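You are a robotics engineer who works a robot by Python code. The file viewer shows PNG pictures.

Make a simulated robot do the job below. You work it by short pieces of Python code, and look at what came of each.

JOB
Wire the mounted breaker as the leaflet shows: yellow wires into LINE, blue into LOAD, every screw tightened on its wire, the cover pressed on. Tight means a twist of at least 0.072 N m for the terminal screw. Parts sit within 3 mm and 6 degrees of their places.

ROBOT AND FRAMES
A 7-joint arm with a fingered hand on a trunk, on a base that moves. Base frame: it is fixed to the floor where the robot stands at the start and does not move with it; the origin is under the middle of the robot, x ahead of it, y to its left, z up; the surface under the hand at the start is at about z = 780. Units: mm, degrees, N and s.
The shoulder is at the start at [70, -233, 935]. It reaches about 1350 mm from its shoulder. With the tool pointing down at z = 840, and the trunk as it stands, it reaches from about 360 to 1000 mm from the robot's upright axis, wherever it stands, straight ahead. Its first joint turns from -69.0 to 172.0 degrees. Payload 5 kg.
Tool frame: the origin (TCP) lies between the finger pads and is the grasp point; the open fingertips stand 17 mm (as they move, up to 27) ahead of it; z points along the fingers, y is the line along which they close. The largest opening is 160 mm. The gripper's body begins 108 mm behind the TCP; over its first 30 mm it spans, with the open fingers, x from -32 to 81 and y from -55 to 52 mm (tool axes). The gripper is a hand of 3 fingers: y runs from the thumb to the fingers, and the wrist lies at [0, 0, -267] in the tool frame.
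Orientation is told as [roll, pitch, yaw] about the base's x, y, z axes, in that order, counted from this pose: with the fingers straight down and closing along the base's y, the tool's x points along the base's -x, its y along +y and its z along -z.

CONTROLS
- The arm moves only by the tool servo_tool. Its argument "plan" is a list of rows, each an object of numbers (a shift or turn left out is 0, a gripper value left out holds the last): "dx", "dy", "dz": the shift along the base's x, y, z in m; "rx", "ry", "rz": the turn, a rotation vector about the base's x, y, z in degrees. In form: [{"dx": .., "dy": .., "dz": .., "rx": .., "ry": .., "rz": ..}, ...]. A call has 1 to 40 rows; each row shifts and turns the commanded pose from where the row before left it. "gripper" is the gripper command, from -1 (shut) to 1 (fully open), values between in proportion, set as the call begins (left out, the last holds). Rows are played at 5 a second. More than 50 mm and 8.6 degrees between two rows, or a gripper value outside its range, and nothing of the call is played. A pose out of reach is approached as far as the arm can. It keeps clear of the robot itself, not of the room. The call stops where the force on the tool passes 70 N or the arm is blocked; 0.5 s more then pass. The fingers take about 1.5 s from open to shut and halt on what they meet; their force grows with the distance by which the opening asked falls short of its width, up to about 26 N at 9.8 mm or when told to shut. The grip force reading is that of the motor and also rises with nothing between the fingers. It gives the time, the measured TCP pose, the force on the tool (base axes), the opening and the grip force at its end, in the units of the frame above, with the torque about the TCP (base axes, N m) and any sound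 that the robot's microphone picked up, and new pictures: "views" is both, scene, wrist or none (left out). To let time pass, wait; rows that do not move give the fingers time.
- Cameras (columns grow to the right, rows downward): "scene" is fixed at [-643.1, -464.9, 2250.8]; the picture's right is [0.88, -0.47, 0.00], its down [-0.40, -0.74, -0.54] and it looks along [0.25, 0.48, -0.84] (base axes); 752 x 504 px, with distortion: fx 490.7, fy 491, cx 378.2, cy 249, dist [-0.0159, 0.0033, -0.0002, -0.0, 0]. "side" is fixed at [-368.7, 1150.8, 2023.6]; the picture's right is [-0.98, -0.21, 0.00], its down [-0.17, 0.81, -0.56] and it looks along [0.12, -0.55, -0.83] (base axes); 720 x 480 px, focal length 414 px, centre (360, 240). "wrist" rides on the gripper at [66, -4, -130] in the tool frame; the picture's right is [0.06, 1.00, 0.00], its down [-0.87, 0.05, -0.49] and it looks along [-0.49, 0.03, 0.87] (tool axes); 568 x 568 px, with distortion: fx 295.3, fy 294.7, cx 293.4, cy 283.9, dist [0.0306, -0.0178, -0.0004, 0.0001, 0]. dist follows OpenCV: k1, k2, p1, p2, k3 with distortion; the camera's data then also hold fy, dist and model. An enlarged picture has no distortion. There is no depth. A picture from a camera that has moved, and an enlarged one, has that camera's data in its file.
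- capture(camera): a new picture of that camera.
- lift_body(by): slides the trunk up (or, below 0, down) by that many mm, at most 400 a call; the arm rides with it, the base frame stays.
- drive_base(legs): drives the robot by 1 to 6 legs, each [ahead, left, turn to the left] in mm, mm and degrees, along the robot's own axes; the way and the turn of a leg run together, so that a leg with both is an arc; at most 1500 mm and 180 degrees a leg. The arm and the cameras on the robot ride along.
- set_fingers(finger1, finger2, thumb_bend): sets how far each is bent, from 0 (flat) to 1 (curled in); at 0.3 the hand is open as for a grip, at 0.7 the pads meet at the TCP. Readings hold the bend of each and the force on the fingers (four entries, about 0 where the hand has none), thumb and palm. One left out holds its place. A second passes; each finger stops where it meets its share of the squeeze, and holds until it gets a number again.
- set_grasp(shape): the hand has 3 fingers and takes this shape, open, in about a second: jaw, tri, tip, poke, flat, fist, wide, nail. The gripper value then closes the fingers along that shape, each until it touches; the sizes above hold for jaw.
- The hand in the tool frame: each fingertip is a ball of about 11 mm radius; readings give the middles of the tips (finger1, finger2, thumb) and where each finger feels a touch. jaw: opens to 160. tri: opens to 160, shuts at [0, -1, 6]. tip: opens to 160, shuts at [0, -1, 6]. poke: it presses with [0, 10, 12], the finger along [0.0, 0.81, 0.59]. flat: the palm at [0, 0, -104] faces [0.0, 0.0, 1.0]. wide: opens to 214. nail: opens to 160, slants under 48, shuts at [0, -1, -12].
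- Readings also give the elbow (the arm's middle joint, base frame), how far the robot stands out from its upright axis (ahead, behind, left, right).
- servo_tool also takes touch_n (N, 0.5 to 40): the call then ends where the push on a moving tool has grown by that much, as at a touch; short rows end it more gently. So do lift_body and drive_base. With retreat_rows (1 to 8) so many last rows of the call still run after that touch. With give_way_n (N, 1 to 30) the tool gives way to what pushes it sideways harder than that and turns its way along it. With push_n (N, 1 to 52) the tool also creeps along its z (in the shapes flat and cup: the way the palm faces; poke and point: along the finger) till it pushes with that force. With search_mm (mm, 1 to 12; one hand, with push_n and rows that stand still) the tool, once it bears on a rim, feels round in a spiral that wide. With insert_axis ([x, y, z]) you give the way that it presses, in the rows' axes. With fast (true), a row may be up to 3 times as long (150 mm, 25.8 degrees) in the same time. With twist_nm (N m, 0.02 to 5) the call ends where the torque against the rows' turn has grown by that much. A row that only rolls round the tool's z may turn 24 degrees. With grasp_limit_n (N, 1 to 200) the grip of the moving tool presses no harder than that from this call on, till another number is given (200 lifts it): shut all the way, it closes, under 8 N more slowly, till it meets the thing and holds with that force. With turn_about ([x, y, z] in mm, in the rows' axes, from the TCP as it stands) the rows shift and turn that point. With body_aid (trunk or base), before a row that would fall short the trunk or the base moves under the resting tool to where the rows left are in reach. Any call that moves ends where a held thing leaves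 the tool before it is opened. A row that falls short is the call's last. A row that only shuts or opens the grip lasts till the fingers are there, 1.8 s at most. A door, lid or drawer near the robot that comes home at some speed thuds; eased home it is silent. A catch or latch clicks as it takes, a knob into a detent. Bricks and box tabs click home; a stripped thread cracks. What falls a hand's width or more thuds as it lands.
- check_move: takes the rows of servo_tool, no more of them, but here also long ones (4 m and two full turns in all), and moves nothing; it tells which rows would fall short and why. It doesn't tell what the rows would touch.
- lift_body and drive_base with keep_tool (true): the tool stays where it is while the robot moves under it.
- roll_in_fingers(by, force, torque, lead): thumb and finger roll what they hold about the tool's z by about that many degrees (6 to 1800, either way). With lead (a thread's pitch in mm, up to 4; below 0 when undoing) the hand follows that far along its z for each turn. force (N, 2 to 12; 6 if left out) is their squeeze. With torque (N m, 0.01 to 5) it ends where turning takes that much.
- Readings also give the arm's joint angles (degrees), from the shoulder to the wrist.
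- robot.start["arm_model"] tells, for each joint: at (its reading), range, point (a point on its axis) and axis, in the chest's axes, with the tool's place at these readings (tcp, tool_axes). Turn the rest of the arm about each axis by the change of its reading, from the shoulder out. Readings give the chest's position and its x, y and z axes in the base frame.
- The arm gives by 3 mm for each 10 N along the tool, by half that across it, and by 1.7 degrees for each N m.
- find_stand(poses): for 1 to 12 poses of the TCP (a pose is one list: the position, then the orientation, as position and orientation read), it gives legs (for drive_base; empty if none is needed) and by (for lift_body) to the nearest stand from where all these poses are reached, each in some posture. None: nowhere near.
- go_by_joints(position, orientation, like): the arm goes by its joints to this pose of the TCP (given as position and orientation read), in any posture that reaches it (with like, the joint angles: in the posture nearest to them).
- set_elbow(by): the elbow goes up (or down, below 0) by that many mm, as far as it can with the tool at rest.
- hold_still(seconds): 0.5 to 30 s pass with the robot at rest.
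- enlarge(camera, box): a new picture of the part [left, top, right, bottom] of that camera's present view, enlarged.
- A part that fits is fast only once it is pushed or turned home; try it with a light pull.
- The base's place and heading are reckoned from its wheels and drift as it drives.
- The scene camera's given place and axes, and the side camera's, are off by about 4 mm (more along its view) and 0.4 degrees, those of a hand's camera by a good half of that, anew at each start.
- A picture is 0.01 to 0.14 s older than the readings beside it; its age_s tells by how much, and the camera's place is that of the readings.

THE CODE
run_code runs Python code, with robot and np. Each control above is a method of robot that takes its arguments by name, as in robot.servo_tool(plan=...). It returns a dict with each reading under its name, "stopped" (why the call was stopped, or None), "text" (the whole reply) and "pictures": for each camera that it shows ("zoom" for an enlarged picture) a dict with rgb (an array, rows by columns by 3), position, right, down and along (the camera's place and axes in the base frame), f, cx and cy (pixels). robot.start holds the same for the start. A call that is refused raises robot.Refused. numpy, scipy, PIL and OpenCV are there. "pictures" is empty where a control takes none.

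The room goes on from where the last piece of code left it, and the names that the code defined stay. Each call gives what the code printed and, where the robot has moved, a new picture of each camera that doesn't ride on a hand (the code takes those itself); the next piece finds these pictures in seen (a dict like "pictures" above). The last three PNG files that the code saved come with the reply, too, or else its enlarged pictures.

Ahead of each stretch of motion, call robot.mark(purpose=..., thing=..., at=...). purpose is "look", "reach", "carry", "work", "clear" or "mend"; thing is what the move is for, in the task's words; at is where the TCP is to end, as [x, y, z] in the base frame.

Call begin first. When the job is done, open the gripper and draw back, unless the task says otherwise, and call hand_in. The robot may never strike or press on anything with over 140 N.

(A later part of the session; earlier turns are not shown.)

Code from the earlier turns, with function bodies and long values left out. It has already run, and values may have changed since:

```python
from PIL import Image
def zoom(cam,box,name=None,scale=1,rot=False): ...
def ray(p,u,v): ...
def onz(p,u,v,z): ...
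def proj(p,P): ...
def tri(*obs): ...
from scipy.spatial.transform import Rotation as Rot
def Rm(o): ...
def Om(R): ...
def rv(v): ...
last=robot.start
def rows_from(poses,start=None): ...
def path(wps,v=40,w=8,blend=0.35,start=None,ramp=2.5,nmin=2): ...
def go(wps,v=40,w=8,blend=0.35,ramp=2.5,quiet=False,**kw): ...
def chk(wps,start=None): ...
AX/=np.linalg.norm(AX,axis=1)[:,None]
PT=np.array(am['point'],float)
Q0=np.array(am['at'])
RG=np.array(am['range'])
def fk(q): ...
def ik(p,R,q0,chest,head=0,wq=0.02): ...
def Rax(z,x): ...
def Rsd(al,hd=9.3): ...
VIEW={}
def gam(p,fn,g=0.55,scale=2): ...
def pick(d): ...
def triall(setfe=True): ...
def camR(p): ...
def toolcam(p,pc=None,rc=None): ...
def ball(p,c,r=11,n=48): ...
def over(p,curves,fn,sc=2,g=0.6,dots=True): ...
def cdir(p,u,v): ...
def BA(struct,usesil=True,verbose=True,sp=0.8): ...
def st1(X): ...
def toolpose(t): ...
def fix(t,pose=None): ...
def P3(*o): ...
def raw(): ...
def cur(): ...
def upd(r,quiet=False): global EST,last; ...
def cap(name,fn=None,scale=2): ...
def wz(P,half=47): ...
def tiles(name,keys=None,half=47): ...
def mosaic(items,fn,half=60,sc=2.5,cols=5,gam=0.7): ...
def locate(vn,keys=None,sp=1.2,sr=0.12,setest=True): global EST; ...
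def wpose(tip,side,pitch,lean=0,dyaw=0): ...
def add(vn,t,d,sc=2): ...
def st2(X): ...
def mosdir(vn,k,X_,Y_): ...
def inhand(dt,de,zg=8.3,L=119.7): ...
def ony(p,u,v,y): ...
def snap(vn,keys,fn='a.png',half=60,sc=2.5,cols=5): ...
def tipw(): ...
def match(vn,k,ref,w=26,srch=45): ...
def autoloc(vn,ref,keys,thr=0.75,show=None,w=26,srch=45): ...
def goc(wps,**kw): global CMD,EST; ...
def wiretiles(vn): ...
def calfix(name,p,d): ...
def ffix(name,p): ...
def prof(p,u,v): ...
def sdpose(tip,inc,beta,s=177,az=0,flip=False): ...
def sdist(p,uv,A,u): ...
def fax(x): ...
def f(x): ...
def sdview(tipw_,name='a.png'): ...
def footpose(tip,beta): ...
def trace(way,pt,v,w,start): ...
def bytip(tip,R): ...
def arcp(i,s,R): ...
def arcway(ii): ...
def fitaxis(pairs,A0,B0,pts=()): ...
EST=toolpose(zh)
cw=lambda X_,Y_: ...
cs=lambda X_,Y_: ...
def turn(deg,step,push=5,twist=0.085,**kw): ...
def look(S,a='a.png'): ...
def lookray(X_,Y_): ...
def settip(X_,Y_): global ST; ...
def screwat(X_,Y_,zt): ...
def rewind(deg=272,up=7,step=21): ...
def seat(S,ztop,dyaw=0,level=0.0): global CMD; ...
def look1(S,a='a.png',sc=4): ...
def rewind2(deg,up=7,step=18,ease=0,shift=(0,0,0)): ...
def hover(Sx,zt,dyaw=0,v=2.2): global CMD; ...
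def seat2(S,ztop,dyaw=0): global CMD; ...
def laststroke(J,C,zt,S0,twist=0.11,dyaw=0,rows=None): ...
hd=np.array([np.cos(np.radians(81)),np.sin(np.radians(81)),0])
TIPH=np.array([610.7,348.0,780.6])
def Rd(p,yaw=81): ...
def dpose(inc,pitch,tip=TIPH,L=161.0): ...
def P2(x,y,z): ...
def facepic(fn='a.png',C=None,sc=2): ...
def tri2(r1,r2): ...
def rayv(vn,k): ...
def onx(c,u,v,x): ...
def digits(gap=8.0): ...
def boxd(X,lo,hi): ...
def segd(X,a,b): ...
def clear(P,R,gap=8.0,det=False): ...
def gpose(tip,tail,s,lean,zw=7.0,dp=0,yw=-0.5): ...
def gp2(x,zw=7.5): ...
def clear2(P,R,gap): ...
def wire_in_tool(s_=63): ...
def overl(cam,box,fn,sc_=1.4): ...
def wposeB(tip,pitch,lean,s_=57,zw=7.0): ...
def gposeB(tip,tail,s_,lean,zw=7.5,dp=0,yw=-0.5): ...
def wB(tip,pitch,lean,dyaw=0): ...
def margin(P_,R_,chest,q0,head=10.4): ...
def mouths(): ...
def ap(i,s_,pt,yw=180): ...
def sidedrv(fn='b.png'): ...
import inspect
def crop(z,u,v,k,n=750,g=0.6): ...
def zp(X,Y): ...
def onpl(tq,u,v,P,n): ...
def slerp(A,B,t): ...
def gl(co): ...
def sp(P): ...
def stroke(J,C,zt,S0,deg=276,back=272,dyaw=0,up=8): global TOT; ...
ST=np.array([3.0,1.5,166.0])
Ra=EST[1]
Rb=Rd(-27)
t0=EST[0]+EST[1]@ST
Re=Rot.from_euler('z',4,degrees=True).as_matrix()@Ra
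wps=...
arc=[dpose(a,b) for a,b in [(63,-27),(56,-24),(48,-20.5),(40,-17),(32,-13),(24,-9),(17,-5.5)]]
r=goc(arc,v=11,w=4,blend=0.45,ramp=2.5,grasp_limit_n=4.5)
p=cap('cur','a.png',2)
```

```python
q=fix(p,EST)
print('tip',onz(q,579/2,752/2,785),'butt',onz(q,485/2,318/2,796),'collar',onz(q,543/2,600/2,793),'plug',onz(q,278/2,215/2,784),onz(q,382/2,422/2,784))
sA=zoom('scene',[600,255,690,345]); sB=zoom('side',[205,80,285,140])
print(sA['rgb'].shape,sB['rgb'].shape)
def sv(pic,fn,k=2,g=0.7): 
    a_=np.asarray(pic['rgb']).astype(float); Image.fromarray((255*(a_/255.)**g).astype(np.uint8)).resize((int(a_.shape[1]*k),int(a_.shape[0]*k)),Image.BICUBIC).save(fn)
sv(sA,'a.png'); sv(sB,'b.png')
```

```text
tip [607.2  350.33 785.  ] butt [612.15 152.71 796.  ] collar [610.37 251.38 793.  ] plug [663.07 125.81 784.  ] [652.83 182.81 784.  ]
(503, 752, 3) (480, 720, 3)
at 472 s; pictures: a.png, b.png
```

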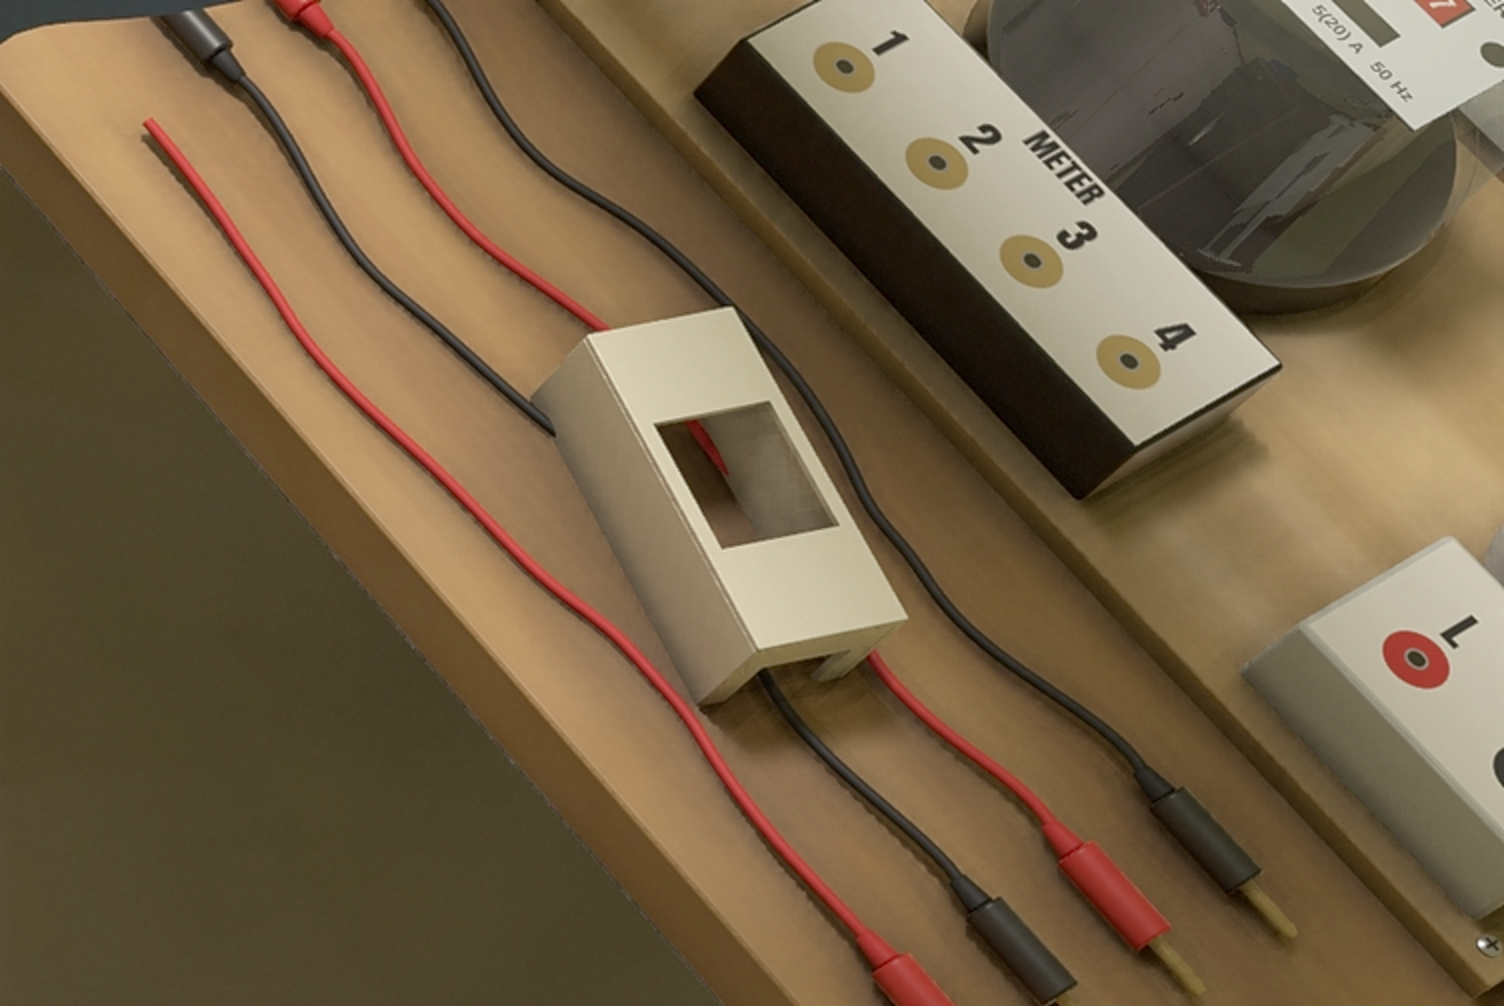

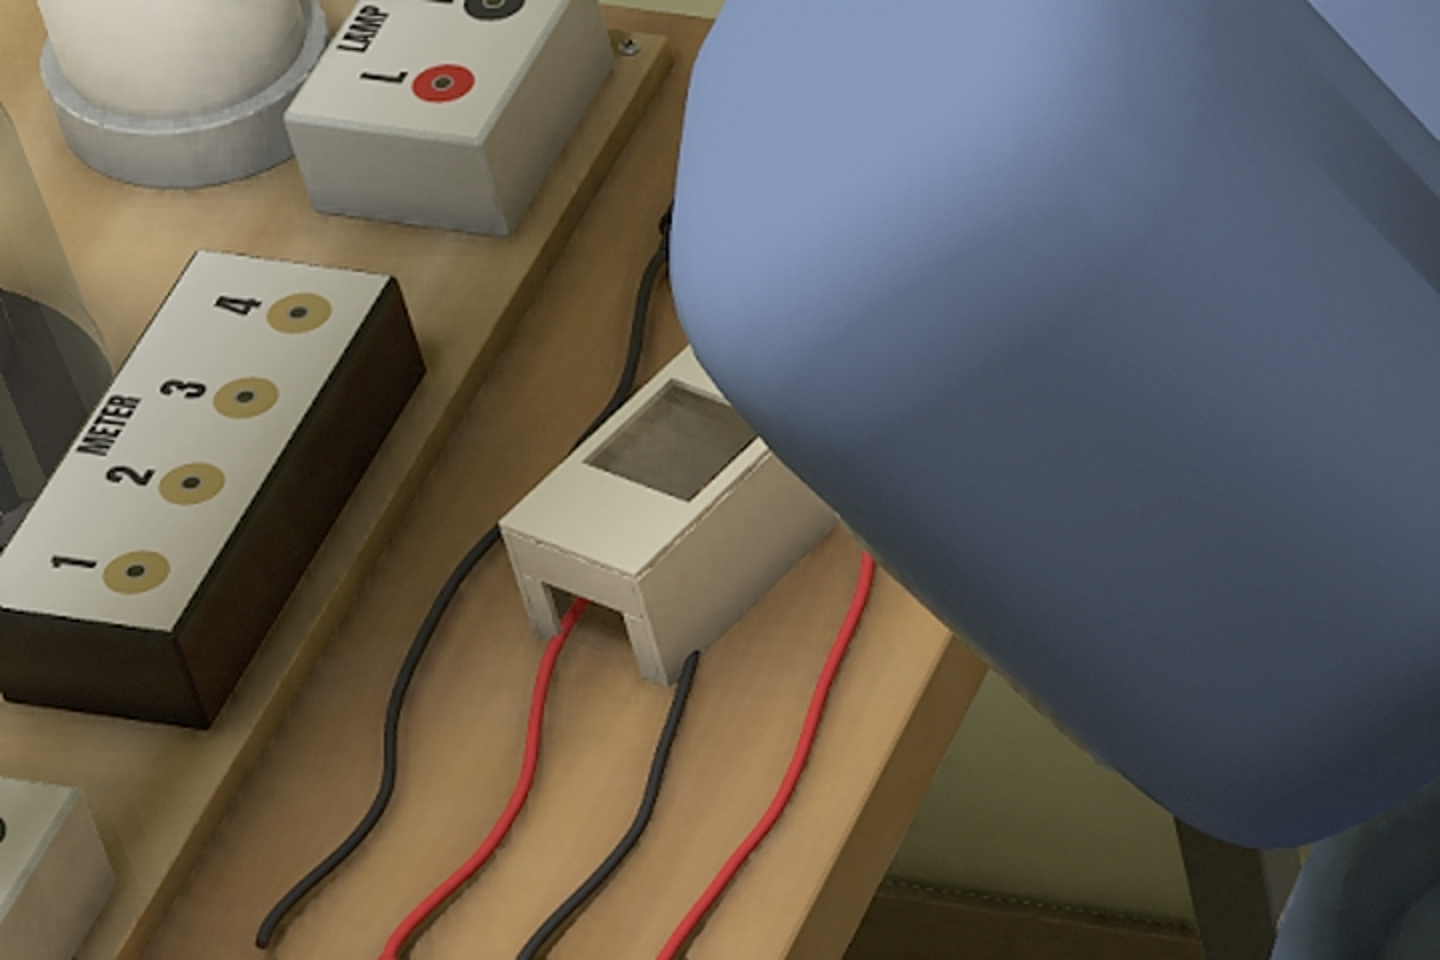

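```python
qa=ffix('scene',sA); qb=ffix('side',sB)
h2=lambda x,y:((x+.5)/2-.5,(y+.5)/2-.5)
pairs={'A':((588,334),(637,576)),'B':((733,307),(500,524)),'wA':((654,424),(688,500)),'wB':((772,401),(583,462)),'wC':((838,525),(677,379)),'Ab':((533,398),(668,686)),'m4':((1128,361),(298,312)),'m1':((844,67),(135,571))}
CV={}
for k_,(a1,b1) in pairs.items():
    CV[k_],e_=tri2(ray(qa,*h2(*a1)),ray(qb,*h2(*b1))); print(k_,CV[k_],np.round(e_,2))
zt=np.mean([CV[k_][2] for k_ in('A','B','wA','wB','wC')]); print(zt)
top={k_:onz(qa,*h2(*v_),zt) for k_,v_ in dict(A=(588,334),B=(733,307),C=(906,617),D=(757,651),wA=(654,424),wB=(772,401),wC=(838,525),wD=(724,548)).items()}
for k_ in top: print(k_,top[k_])
N_=np.linalg.norm
print('width',N_(top['A']-top['B']),N_(top['C']-top['D']),'len',N_(top['A']-top['D']),N_(top['B']-top['C']),'win',N_(top['wA']-top['wB']),N_(top['wA']-top['wD']))
cc=np.mean([top[k_] for k_ in 'ABCD'],0); wc=np.mean([top['w'+k_] for k_ in 'ABCD'],0); la=(top['A']+top['B']-top['C']-top['D']); print(cc,wc,np.degrees(np.arctan2(la[1],la[0])))
print('bottoms',onz(qa,*h2(533,398),779.7),onz(qa,*h2(700,705),779.7))
lf=zoom('side',[20,95,130,215]); sv(lf,'a.png')
lf2=zoom('scene',[565,70,705,210]); sv(lf2,'b.png')
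print([k_ for k_ in VIEW][:80])
```

```text
A [ 451.84 -187.98  818.05] [0.2 0.2]
B [ 497.08 -201.11  817.52] [0.46 0.46]
wA [ 448.11 -219.7   818.92] [1.02 1.02]
wB [ 483.88 -230.11  818.28] [0.41 0.41]
wC [ 471.02 -269.3   818.73] [0.34 0.34]
Ab [ 452.31 -188.78  778.7 ] [0.75 0.75]
m4 [ 583.6  -269.82  822.44] [1.07 1.07]
m1 [ 583.55 -155.67  822.42] [0.97 0.97]
818.3017095585574
A [ 451.4  -188.04  818.3 ]
B [ 495.87 -201.3   818.3 ]
C [ 466.76 -300.15  818.3 ]
D [ 421.26 -288.17  818.3 ]
wA [ 447.3  -219.65  818.3 ]
wB [ 483.34 -230.14  818.3 ]
wC [ 470.93 -269.25  818.3 ]
wD [ 436.42 -259.35  818.3 ]
width 46.39994103771819 47.0556669536126 len 104.5617936073895 103.05094480791333 win 37.54104096926807 41.164368145902074
[ 458.82 -244.41  818.3 ] [ 459.5 -244.6  818.3] 73.41650661600048
bottoms [ 450.63 -189.03  779.7 ] [ 422.67 -288.2   779.7 ]
['v1', 'v2', 'v2b', 'v3', 'v3b', 'v4', '_', 'v5', 'v6', 'v7', 'v8', 'v9', 'v10', 'v11', 'v12', 'v13', 'v14', 'v15', 'v16', 'v17', 'v0', 'v18', 'v19', 'v20', 'v21', 'v22', 'v23', 'v24', 'v25', 'v26', 'v27', 'v28', 'v29', 'v30', 'v31', 'v32', 'v33', 'v34', 'v35', 'v36', 'v37', 'v38', 'v39', 'v40', 'v41', 'v42', 'v43', 'v44', 'v45', 'v46', 'v47', 'v48', 'v49', 'v50', 'v51', 'v52', 'v53', 'v54', 'v55', 'v56', 'v57', 'v58', 'v59', 'v60', 'v61', 'v62', 'v63', 'v64', 'v65', 'v66', 'cur']
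at 472 s; pictures: a.png, b.png
```

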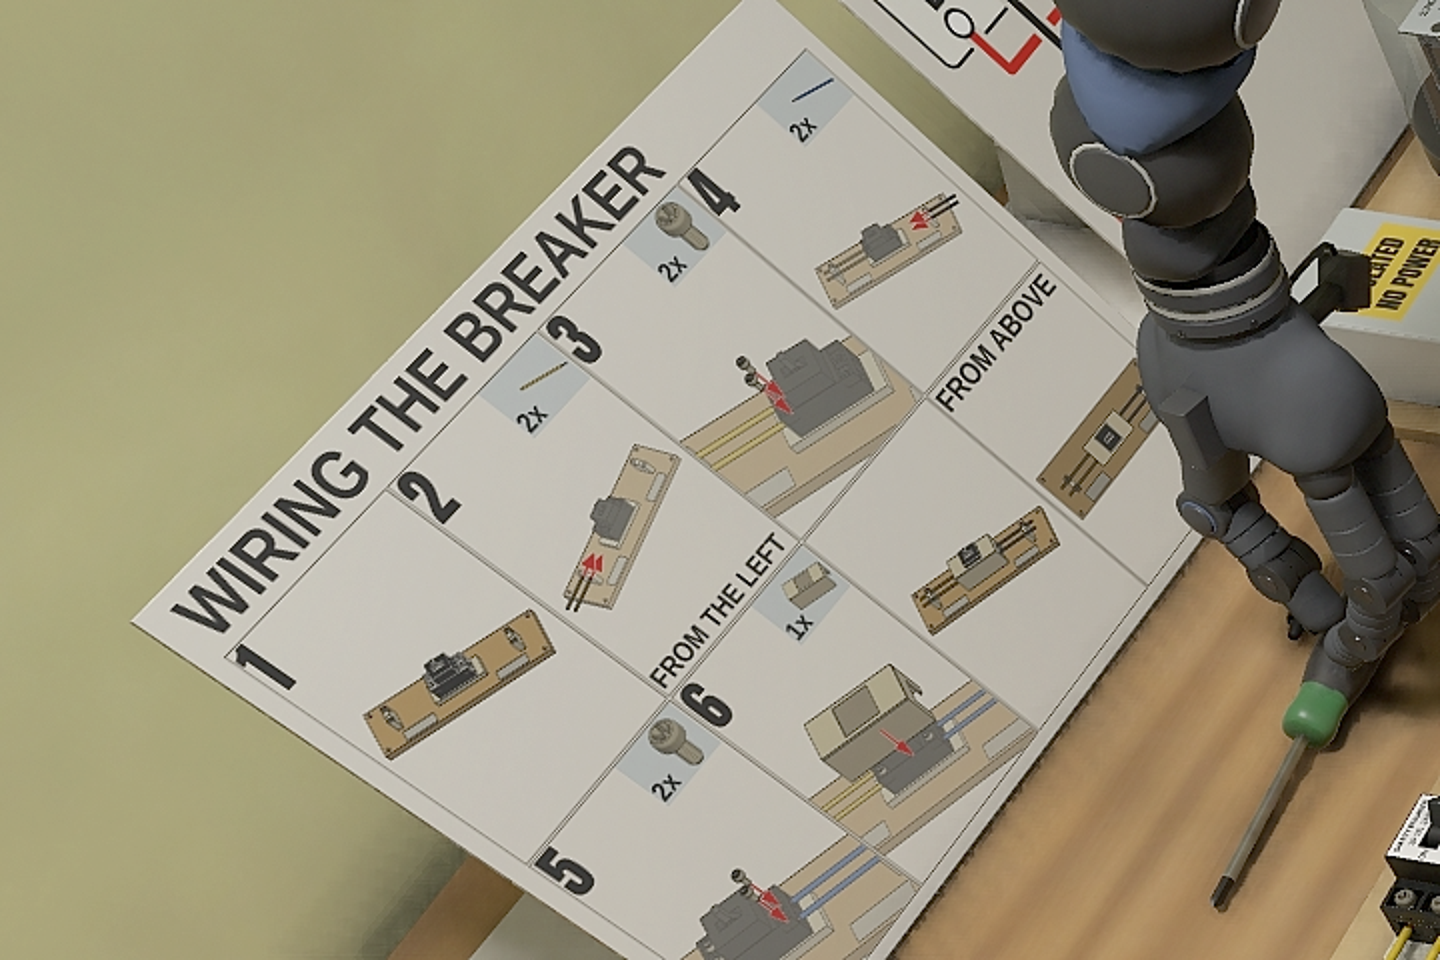

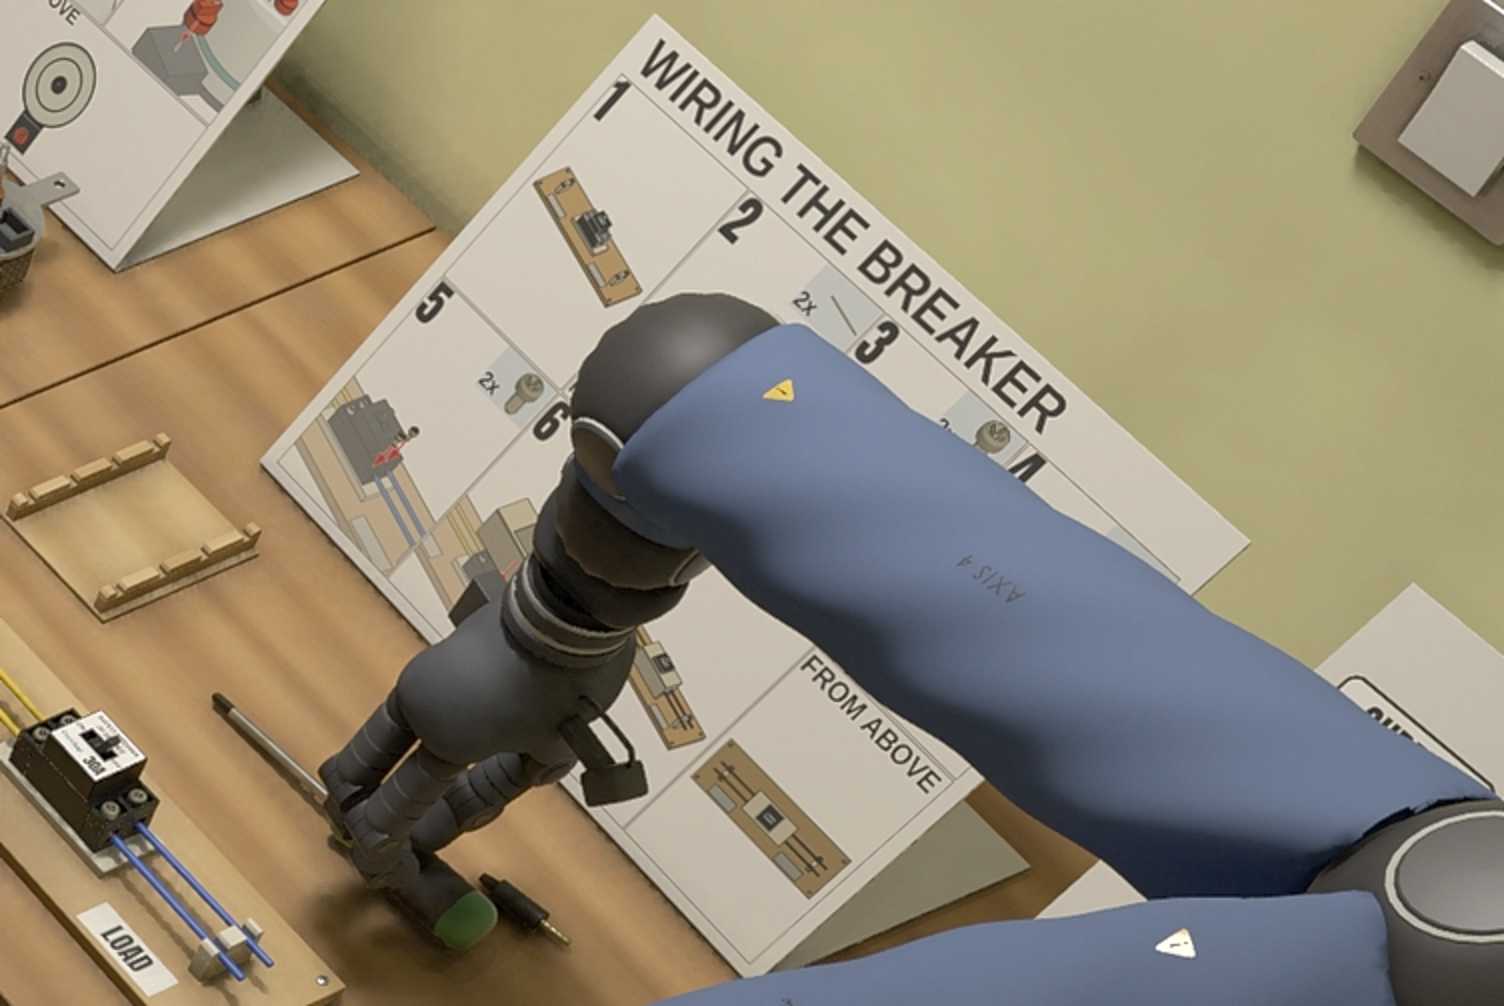

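```python
print(last['elbow'],last['joint angles'],last['chest position'],last['trunk travel left (down, up)'])
Rc=Rm([0,0,73.4]); CC=np.array([459.0,-244.5,818.3])
wps=[(np.array([580,185,900.]),Rm([0,-4,80])),(np.array([535,20,965.]),Rm([0,0,77])),(np.array([470,-215,945.]),Rc),(CC+[0,0,62],Rc)]
r=chk(wps+[(CC+[0,0,-8],Rc)],EST)
print({k_:v_ for k_,v_ in r.items() if k_!='text'})
Image.new('RGB',(8,8)).save('a.png')
```

```text
[460.8, -235.9, 1305.2] [131.6, 40.7, -120.9, 126.0, -64.5, 22.0, 12.4] [-48.0, 251.5, 1023.2] [-413.0, 527.0]
would fall short: row 3, 4, 5 (row 3: joint 1, 3, 5 at its end (1 is at the shoulder); short by 142.0 mm and 2.0 degrees; another posture of the arm reaches the last pose; with body_aid the robot looks for a place from which the rows are in reach)
fingertips at the last pose, as now bent (base frame): [[448.0, -256.0, 804.0], [458.0, -228.0, 804.0], [477.0, -249.0, 806.0]]
{'stopped': None, 'would fall short': 'row 3, 4, 5 (row 3: joint 1, 3, 5 at its end (1 is at the shoulder); short by 142.0 mm and 2.0 degrees; another posture of the arm reaches the last pose; with body_aid the robot looks for a place from which the rows are in reach)', 'fingertips at the last pose, as now bent (base frame)': [[448.0, -256.0, 804.0], [458.0, -228.0, 804.0], [477.0, -249.0, 806.0]], 'pictures': {}}
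at 472 s; pictures: scene, side, a.png
```

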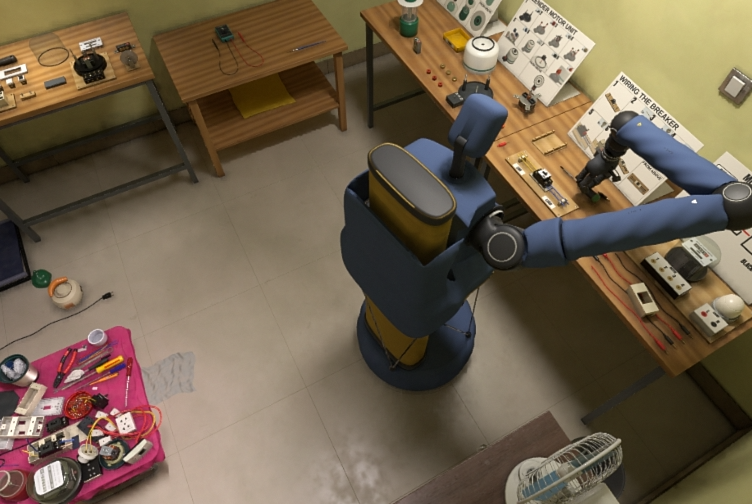

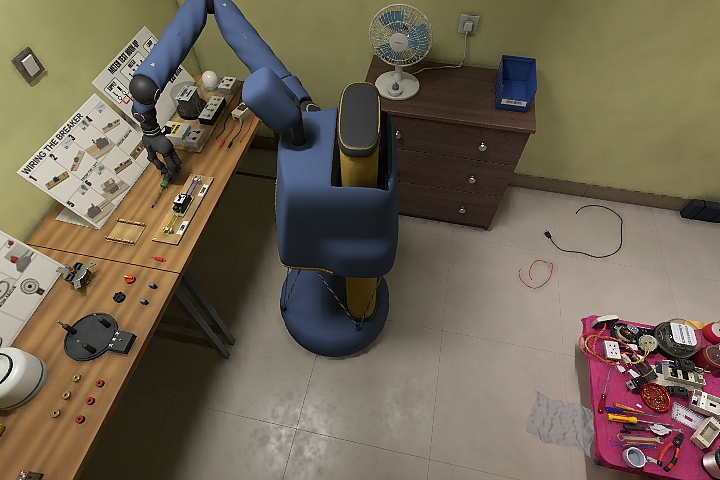

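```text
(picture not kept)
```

```python
print(RG.T); print(np.round(AX,2)); print(np.round(PT,0)); print(Q0)
q0=np.array(last['joint angles']); ch=np.array(last['chest position']); bx=np.array(last['robot x, y, heading']); print(bx,last['stands out'])
def chest_at(x,y,h,z):
    off=rv([0,0,-bx[2]])@(ch-[bx[0],bx[1],0]); c=np.array([x,y,0])+rv([0,0,h])@off; c[2]=z; return c
def follow(wps,q,chest,head,p0,R0_):
    worst=0; out=[]
    for P,R in wps:
        for t in np.linspace(0,1,7)[1:]:
            q,e_,el=ik(p0+(P-p0)*t,slerp(R0_,R,t),q,chest,head); worst=max(worst,e_)
        p0,R0_=P,R; out.append((q.copy(),chest+rv([0,0,head])@el))
    return worst,out
W=wps+[(CC+[0,0,-8],Rc)]
for h in (10.4,0,-10,-20,-30):
    for z_ in (1023,1123,1223):
        c_=chest_at(bx[0],bx[1],h,z_)
        qs,e0,_=ik(EST[0],EST[1],q0,c_,h)
        w_,o_=follow(W,qs,c_,h,*EST)
        print(h,z_,round(w_,1),o_[-1][0].round(0),o_[-1][1].round(0))
Image.new('RGB',(8,8)).save('a.png')
```

```text
[[ -66.  -23. -147.    2.  -84. -115. -172.]
 [ 170.  147.  147.  144.   84.  115.  172.]]
[[ 0.   -1.    0.  ]
 [ 0.86 -0.   -0.5 ]
 [ 0.5   0.07  0.86]
 [-0.78  0.46  0.42]
 [ 0.39 -0.17  0.91]
 [ 0.4   0.92  0.  ]
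 [ 0.01 -0.   -1.  ]]
[[  66. -144.    1.]
 [  66. -232.    1.]
 [ 151. -220.  146.]
 [ 363. -158.  474.]
 [ 585.  206.  489.]
 [ 663.  172.  449.]
 [ 664.  171.  394.]]
[ 149.47   -4.17 -117.45   74.24  -83.68   64.74   66.47]
[-57.4 255.6  10.4] [697.0, 280.0, 280.0, 676.0]
10.4 1023 150.7 [ 151.   72. -147.  132.  -84.   14.  -11.] [ 272. -463. 1178.]
10.4 1123 122.6 [ 142.   81. -147.  129.  -84.    3.  -19.] [ 247. -492. 1188.]
10.4 1223 81.3 [ 91.  96. -99. 130. -84.  -5. -29.] [ 140. -522. 1218.]
0 1023 29.0 [ 155.   71. -147.  129.  -84.   18.  -24.] [ 132. -506. 1195.]
0 1123 1.3 [ 136.   77. -137.  129.  -84.    7.  -25.] [ 139. -525. 1213.]
0 1223 0.0 [ 114.   79. -125.  127.  -78.   -3.  -27.] [ 154. -527. 1262.]
-10 1023 0.0 [ 139.   59. -134.  125.  -77.   19.  -25.] [ 113. -491. 1245.]
-10 1123 0.0 [ 126.   62. -130.  125.  -74.    9.  -24.] [ 139. -508. 1276.]
-10 1223 0.0 [ 110.   63. -124.  123.  -72.   -1.  -26.] [ 161. -517. 1305.]
-20 1023 0.0 [ 131.   46. -128.  120.  -71.   21.  -25.] [ 103. -465. 1280.]
-20 1123 0.0 [ 120.   48. -125.  120.  -70.   11.  -25.] [ 133. -487. 1307.]
-20 1223 0.0 [ 108.   48. -122.  118.  -68.    2.  -27.] [ 156. -500. 1328.]
-30 1023 0.0 [ 127.   34. -124.  115.  -67.   23.  -27.] [  91. -435. 1300.]
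-30 1123 0.0 [ 117.   35. -122.  115.  -66.   13.  -27.] [ 121. -460. 1325.]
-30 1223 0.0 [ 106.   35. -120.  113.  -66.    5.  -28.] [ 143. -476. 1341.]
at 472 s; pictures: a.png
```

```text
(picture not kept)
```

```python
Rbk=Rm([0,0,90.4]); BC=np.array([485.5,320.7,829.0])
back=[(CC+[0,0,90],Rc),(np.array([490,40,930.]),Rm([0,0,82])),(BC+[0,0,80],Rbk),(BC+[0,0,-8],Rbk)]
for h in (-10,-14,-18,-22):
    for z_ in (1023,):
        c_=chest_at(bx[0],bx[1],h,z_)
        qs,e0,_=ik(EST[0],EST[1],q0,c_,h)
        w_,o_=follow(W,qs,c_,h,*EST); w2,o2=follow(back,o_[-1][0],c_,h,*W[-1])
        print(h,z_,round(w_,1),round(w2,1),o_[-1][0].round(0),o_[-1][1].round(0),[a_[0].round(0) for a_ in o2],o2[-1][1].round(0))
        print('   margins',margin(*W[-1],c_,o_[-1][0],h),margin(*W[-2],c_,o_[-1][0],h),margin(*back[-2],c_,o2[-1][0],h))
fs=ffix('scene',seen['scene']); fd=ffix('side',seen['side'])
print('fan head',tri2(ray(fs,565,468),ray(fd,402,35)))
Image.new('RGB',(8,8)).save('a.png')
```

```text
-10 1023 0.0 0.0 [ 139.   59. -134.  125.  -77.   19.  -25.] [ 113. -491. 1245.] [array([ 151.,   55., -138.,  123.,  -79.,   29.,  -27.]), array([ 140.,   32., -117.,  126.,  -66.,   35.,   -1.]), array([ 134.,    6., -105.,  117.,  -59.,   35.,   14.]), array([ 127.,    4., -108.,  119.,  -58.,   26.,   16.])] [ 422.  -74. 1356.]
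   margins (9.4, array([ 142.,   58., -138.,  125.,  -75.,   20.,  -24.]), 0.0) (7.5, array([ 149.,   55., -139.,  124.,  -76.,   27.,  -26.]), 0.0) (27.2, array([ 136.,    5., -107.,  117.,  -57.,   35.,   14.]), 0.0)
-14 1023 0.0 0.0 [ 136.   54. -131.  123.  -74.   20.  -25.] [ 109. -481. 1262.] [array([ 146.,   50., -134.,  121.,  -76.,   30.,  -27.]), array([ 139.,   28., -116.,  124.,  -65.,   35.,   -2.]), array([ 134.,    2., -104.,  114.,  -59.,   35.,   12.]), array([ 127.,    0., -107.,  117.,  -58.,   26.,   14.])] [ 406.  -72. 1356.]
   margins (12.2, array([ 138.,   53., -135.,  123.,  -72.,   20.,  -24.]), 0.0) (10.6, array([ 145.,   50., -136.,  122.,  -73.,   28.,  -26.]), 0.0) (25.4, array([ 134.,    2., -104.,  115.,  -59.,   35.,   12.]), 0.0)
-18 1023 0.0 0.0 [ 133.   49. -129.  121.  -72.   21.  -25.] [ 106. -470. 1274.] [array([ 143.,   46., -131.,  119.,  -74.,   30.,  -27.]), array([ 138.,   24., -114.,  122.,  -64.,   35.,   -4.]), array([ 134.,   -1., -103.,  112.,  -59.,   36.,   10.]), array([ 127.,   -3., -105.,  115.,  -58.,   27.,   12.])] [ 390.  -70. 1354.]
   margins (14.6, array([ 135.,   47., -132.,  121.,  -69.,   21.,  -25.]), 0.0) (13.2, array([ 142.,   46., -134.,  120.,  -71.,   28.,  -26.]), 0.0) (22.3, array([ 132.,   -1., -101.,  112.,  -62.,   35.,    9.]), 0.0)
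-22 1023 0.0 0.0 [ 130.   44. -127.  119.  -70.   21.  -25.] [ 101. -459. 1285.] [array([ 140.,   41., -129.,  117.,  -72.,   31.,  -28.]), array([ 137.,   20., -113.,  120.,  -63.,   35.,   -5.]), array([ 134.,   -4., -101.,  110.,  -58.,   36.,    8.]), array([ 127.,   -7., -104.,  112.,  -59.,   27.,   10.])] [ 375.  -67. 1351.]
   margins (16.7, array([ 133.,   42., -130.,  119.,  -67.,   22.,  -25.]), 0.0) (15.4, array([ 140.,   41., -132.,  118.,  -69.,   29.,  -26.]), 0.0) (19.1, array([130.,  -4., -97., 110., -65.,  34.,   7.]), 0.0)
fan head (array([-198.94, -518.97, 1080.4 ]), [np.float64(0.6185006292421729), np.float64(0.6185006292421477)])
at 472 s; pictures: a.png
```

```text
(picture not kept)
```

```python
wps=[(np.array([592,196,880.]),Rm([0,-3,86])),(np.array([625,85,935.]),Rm([0,0,101.8]))]
r=chk(wps,EST)
if 'every row' in r['text']:
    robot.mark(purpose='reach',thing='cover',at=[459.,-244.5,810.])
    CMD=EST
    r=goc(wps,v=30,w=6,blend=0.45,gripper=0.02,grasp_limit_n=200)
    r=robot.drive_base(legs=[[0,0,-28.4]]); upd(r); print(r['robot x, y, heading'],r['elbow'])
    p=cap('cv1','a.png',2)
```

```text
every row is in reach
fingertips at the last pose, as now bent (base frame): [[621.0, 69.0, 929.0], [617.0, 99.0, 929.0], [643.0, 89.0, 931.0]]
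stopped=None | clock=474.9 | position=[625.6, 85.3, 935.3] | orientation=[-0.1, -0.1, 101.7] | force=[-0.1, -0.2, -0.6] | torque=[-0.01, -0.03, 0.01] | grip_width=81.2 | gripper_force=0.0 | joint angles=[143.4, 44.5, -127.1, 118.8, -76.4, 32.7, -25.3]
   est [624.89  85.76 934.95] [  0.02  -0.09 101.64] cam-tcp [-1.43  0.92 -0.7 ]
stopped=None | clock=476.8 | position=[463.7, -217.0, 935.7] | orientation=[0.0, 0.0, 73.3] | force=[0.3, 0.3, 0.3] | torque=[-0.03, 0.0, 0.0] | grip_width=81.2 | gripper_force=0.0 | joint angles=[143.3, 44.5, -127.1, 118.7, -76.4, 32.7, -25.3]
   est [ 463.57 -216.16  935.05] [ 0.09 -0.08 73.26] cam-tcp [-0.26  1.69 -1.3 ]
[-54.1, 256.8, -18.1] [79.8, -426.8, 1347.8]
at 477 s; pictures: scene, side, a.png
```

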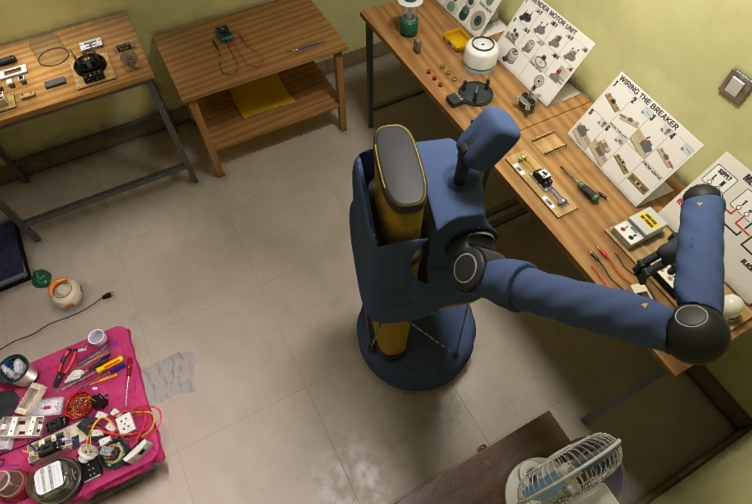

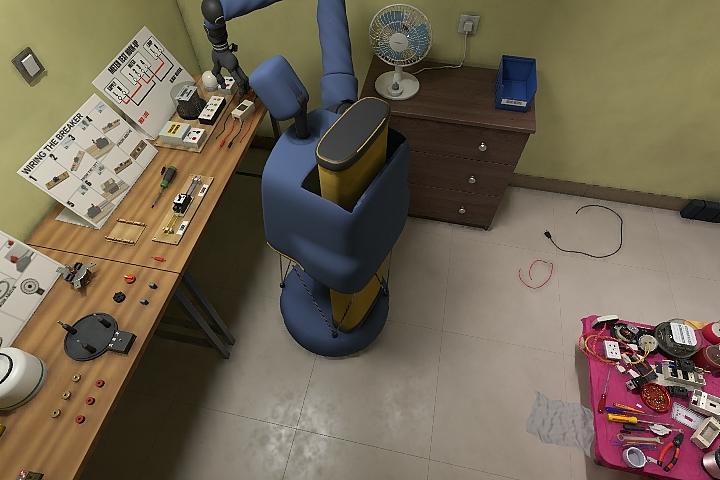

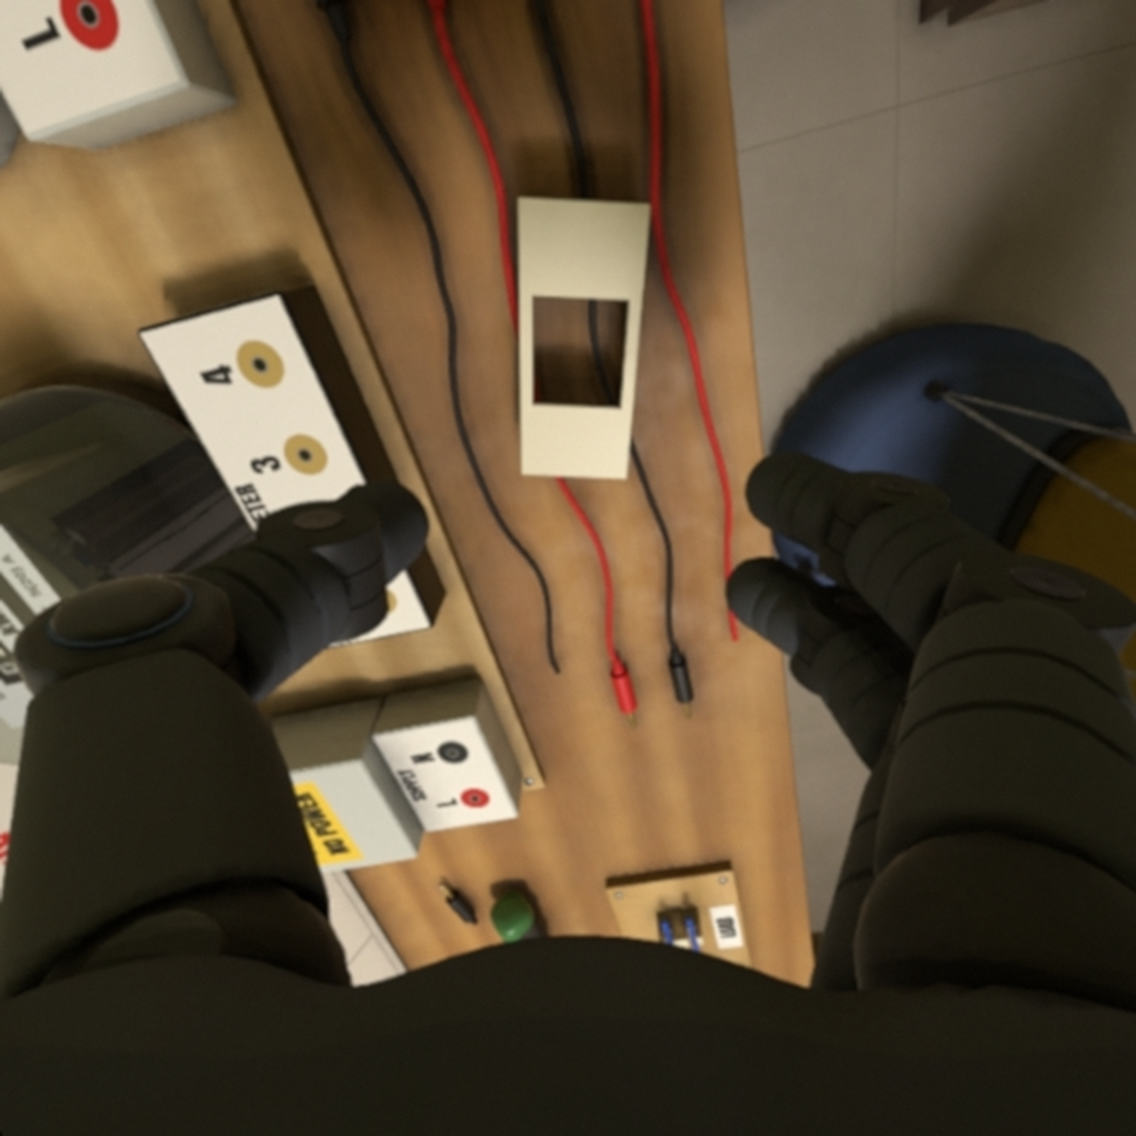

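```python
z=zoom('wrist',[212,88,372,248]); z['tcp']=raw(); qz=fix(z,EST); sv(z,'a.png',2,0.9)
q=fix(p,EST)
pts=dict(C=(517,197),D=(650,204),A=(627,478),B=(522,473),wC=(533,297),wD=(629,301),wA=(619,407),wB=(533,403))
from scipy.ndimage import map_coordinates, gaussian_filter
def edgefit(pic,P1,P2,half=6,n=40,trim=0.12,ch=None):
    """subpixel straight edge between two picture points"""
    g=np.asarray(pic['rgb']).astype(float); g=g.mean(2) if ch is None else g[...,ch]
    P1=np.array(P1,float);P2=np.array(P2,float); t=(P2-P1)/N_(P2-P1); nn=np.array([-t[1],t[0]]); ss=np.arange(-half,half+.01,.25); out=[]
    for a in np.linspace(trim,1-trim,n):
        c=P1+(P2-P1)*a; pr=np.mean([map_coordinates(g,[(c[1]+ss*nn[1]+k*t[1]),(c[0]+ss*nn[0]+k*t[0])],order=1) for k in(-1,0,1)],0)
        d=np.abs(np.gradient(gaussian_filter(pr,2))); w=np.maximum(d-0.5*d.max(),0); out.append(c+nn*(w@ss)/w.sum())
    out=np.array(out); m=out.mean(0); dirn=np.linalg.svd(out-m)[2][0]; res=(out-m)@np.array([-dirn[1],dirn[0]]); k=np.abs(res)<2*res.std()+1e-6
    m=out[k].mean(0); dirn=np.linalg.svd(out[k]-m)[2][0]; return m,dirn
def isect(l1,l2):
    t=np.linalg.solve(np.c_[l1[1],-l2[1]],l2[0]-l1[0]); return l1[0]+l1[1]*t[0]
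def quad(pic,c4,half=6,ch=None):
    L=[edgefit(pic,c4[i],c4[(i+1)%4],half,ch=ch) for i in range(4)]; return np.array([isect(L[i-1],L[i]) for i in range(4)])
g0={k_:proj(qz,onz(q,*h2(*v_),818.3)) for k_,v_ in pts.items()}
O4=quad(z,[g0[k_] for k_ in 'ABCD'],ch=2); W4=quad(z,[g0['w'+k_] for k_ in 'ABCD'],ch=2)
for zt in (818.3,):
    O3=np.array([onz(qz,*a_,zt) for a_ in O4]); W3=np.array([onz(qz,*a_,zt) for a_ in W4])
    print(O3,W3); print([round(N_(O3[i]-O3[(i+1)%4]),2) for i in range(4)],[round(N_(W3[i]-W3[(i+1)%4]),2) for i in range(4)])
    la=O3[0]+O3[1]-O3[2]-O3[3]; print(O3.mean(0),W3.mean(0),np.degrees(np.arctan2(la[1],la[0])))
print('meter sockets',onz(q,*h2(260,364),822.4),CV['m4'])
```

```text
[[ 452.26 -185.69  818.3 ]
 [ 497.64 -198.5   818.3 ]
 [ 469.18 -299.29  818.3 ]
 [ 423.54 -286.41  818.3 ]] [[ 448.34 -217.04  818.3 ]
 [ 484.46 -227.31  818.3 ]
 [ 473.08 -267.7   818.3 ]
 [ 436.88 -257.38  818.3 ]]
[np.float64(47.16), np.float64(104.73), np.float64(47.42), np.float64(104.73)] [np.float64(37.56), np.float64(41.96), np.float64(37.64), np.float64(41.93)]
[ 460.66 -242.47  818.3 ] [ 460.69 -242.36  818.3 ] 74.1579491866283
meter sockets [ 585.2  -268.18  822.4 ] [ 583.6  -269.82  822.44]
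at 477 s; pictures: a.png
```

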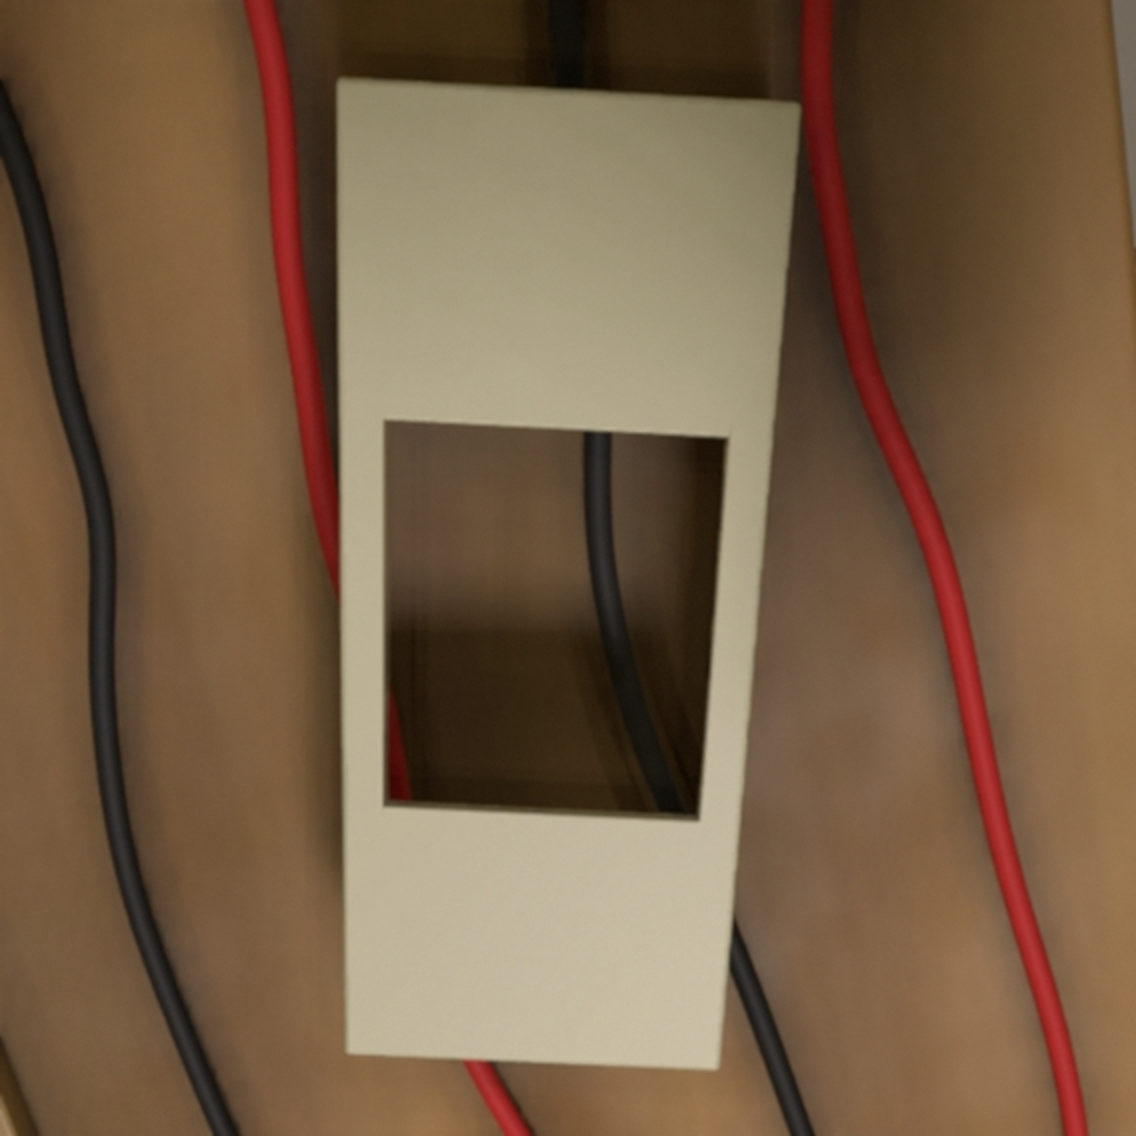

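```python
print(last['fingertips'])
CC=np.array([460.7,-242.4,818.3]); Rc=Rm([0,0,74.2]); Gc=CC+[0,0,-7]+0.5*Rc[:,1]
CMD=EST
r=goc([(Gc+[0,2,45],Rc),(Gc,Rc)],v=20,w=4,blend=0.45,ramp=3)
print(r['fingertips'],r['finger forces'])
p=cap('cv2'); 
if not r['stopped']:
    r=robot.servo_tool(plan=[{}],gripper=-1,grasp_limit_n=22); upd(r); print(r['fingertips'],r['finger forces'],r['touch'])
p=cap('cv3','a.png',2)
sB=zoom('side',[205,75,285,135]); sv(sB,'b.png')
```

```text
[[15.6, 50.6, 6.9], [-15.3, 50.6, 5.7], [0.4, -53.8, 4.8]]
stopped=None | clock=479.2 | position=[459.5, -242.5, 810.3] | orientation=[-0.2, -0.1, 74.3] | force=[-0.7, 0.3, -0.4] | torque=[0.0, -0.01, -0.02] | grip_width=81.2 | gripper_force=0.0 | joint angles=[135.0, 48.0, -131.1, 121.8, -70.7, 21.0, -25.4]
   est [ 459.22 -242.2   811.06] [-0.16 -0.03 74.33] cam-tcp [-0.56  0.6   1.53]
[[15.6, 50.6, 6.9], [-15.3, 50.6, 5.7], [0.4, -53.8, 4.8]] [0.0, 0.1, 0.0, 0.0, 0.0, 0.1]
stopped=None | clock=481.1 | position=[459.7, -242.5, 810.2] | orientation=[-0.2, -0.1, 74.3] | force=[0.3, -0.3, 0.4] | torque=[0.0, 0.01, 0.0] | grip_width=42.5 | gripper_force=21.9 | joint angles=[135.0, 48.0, -131.1, 121.8, -70.7, 21.0, -25.4]
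   est [ 459.42 -242.19  810.97] [-0.16 -0.04 74.34] cam-tcp [-0.56  0.61  1.53]
[[14.6, 31.4, 6.1], [-14.6, 32.5, 6.4], [0.7, -32.9, 5.4]] [7.8, 7.3, 0.0, 0.1, 15.3, 0.1] [[15.5, 23.5, 6.0], [-15.3, 24.2, 5.9], [0.7, -24.3, 5.3]]
at 481 s; pictures: scene, side, a.png, b.png
```

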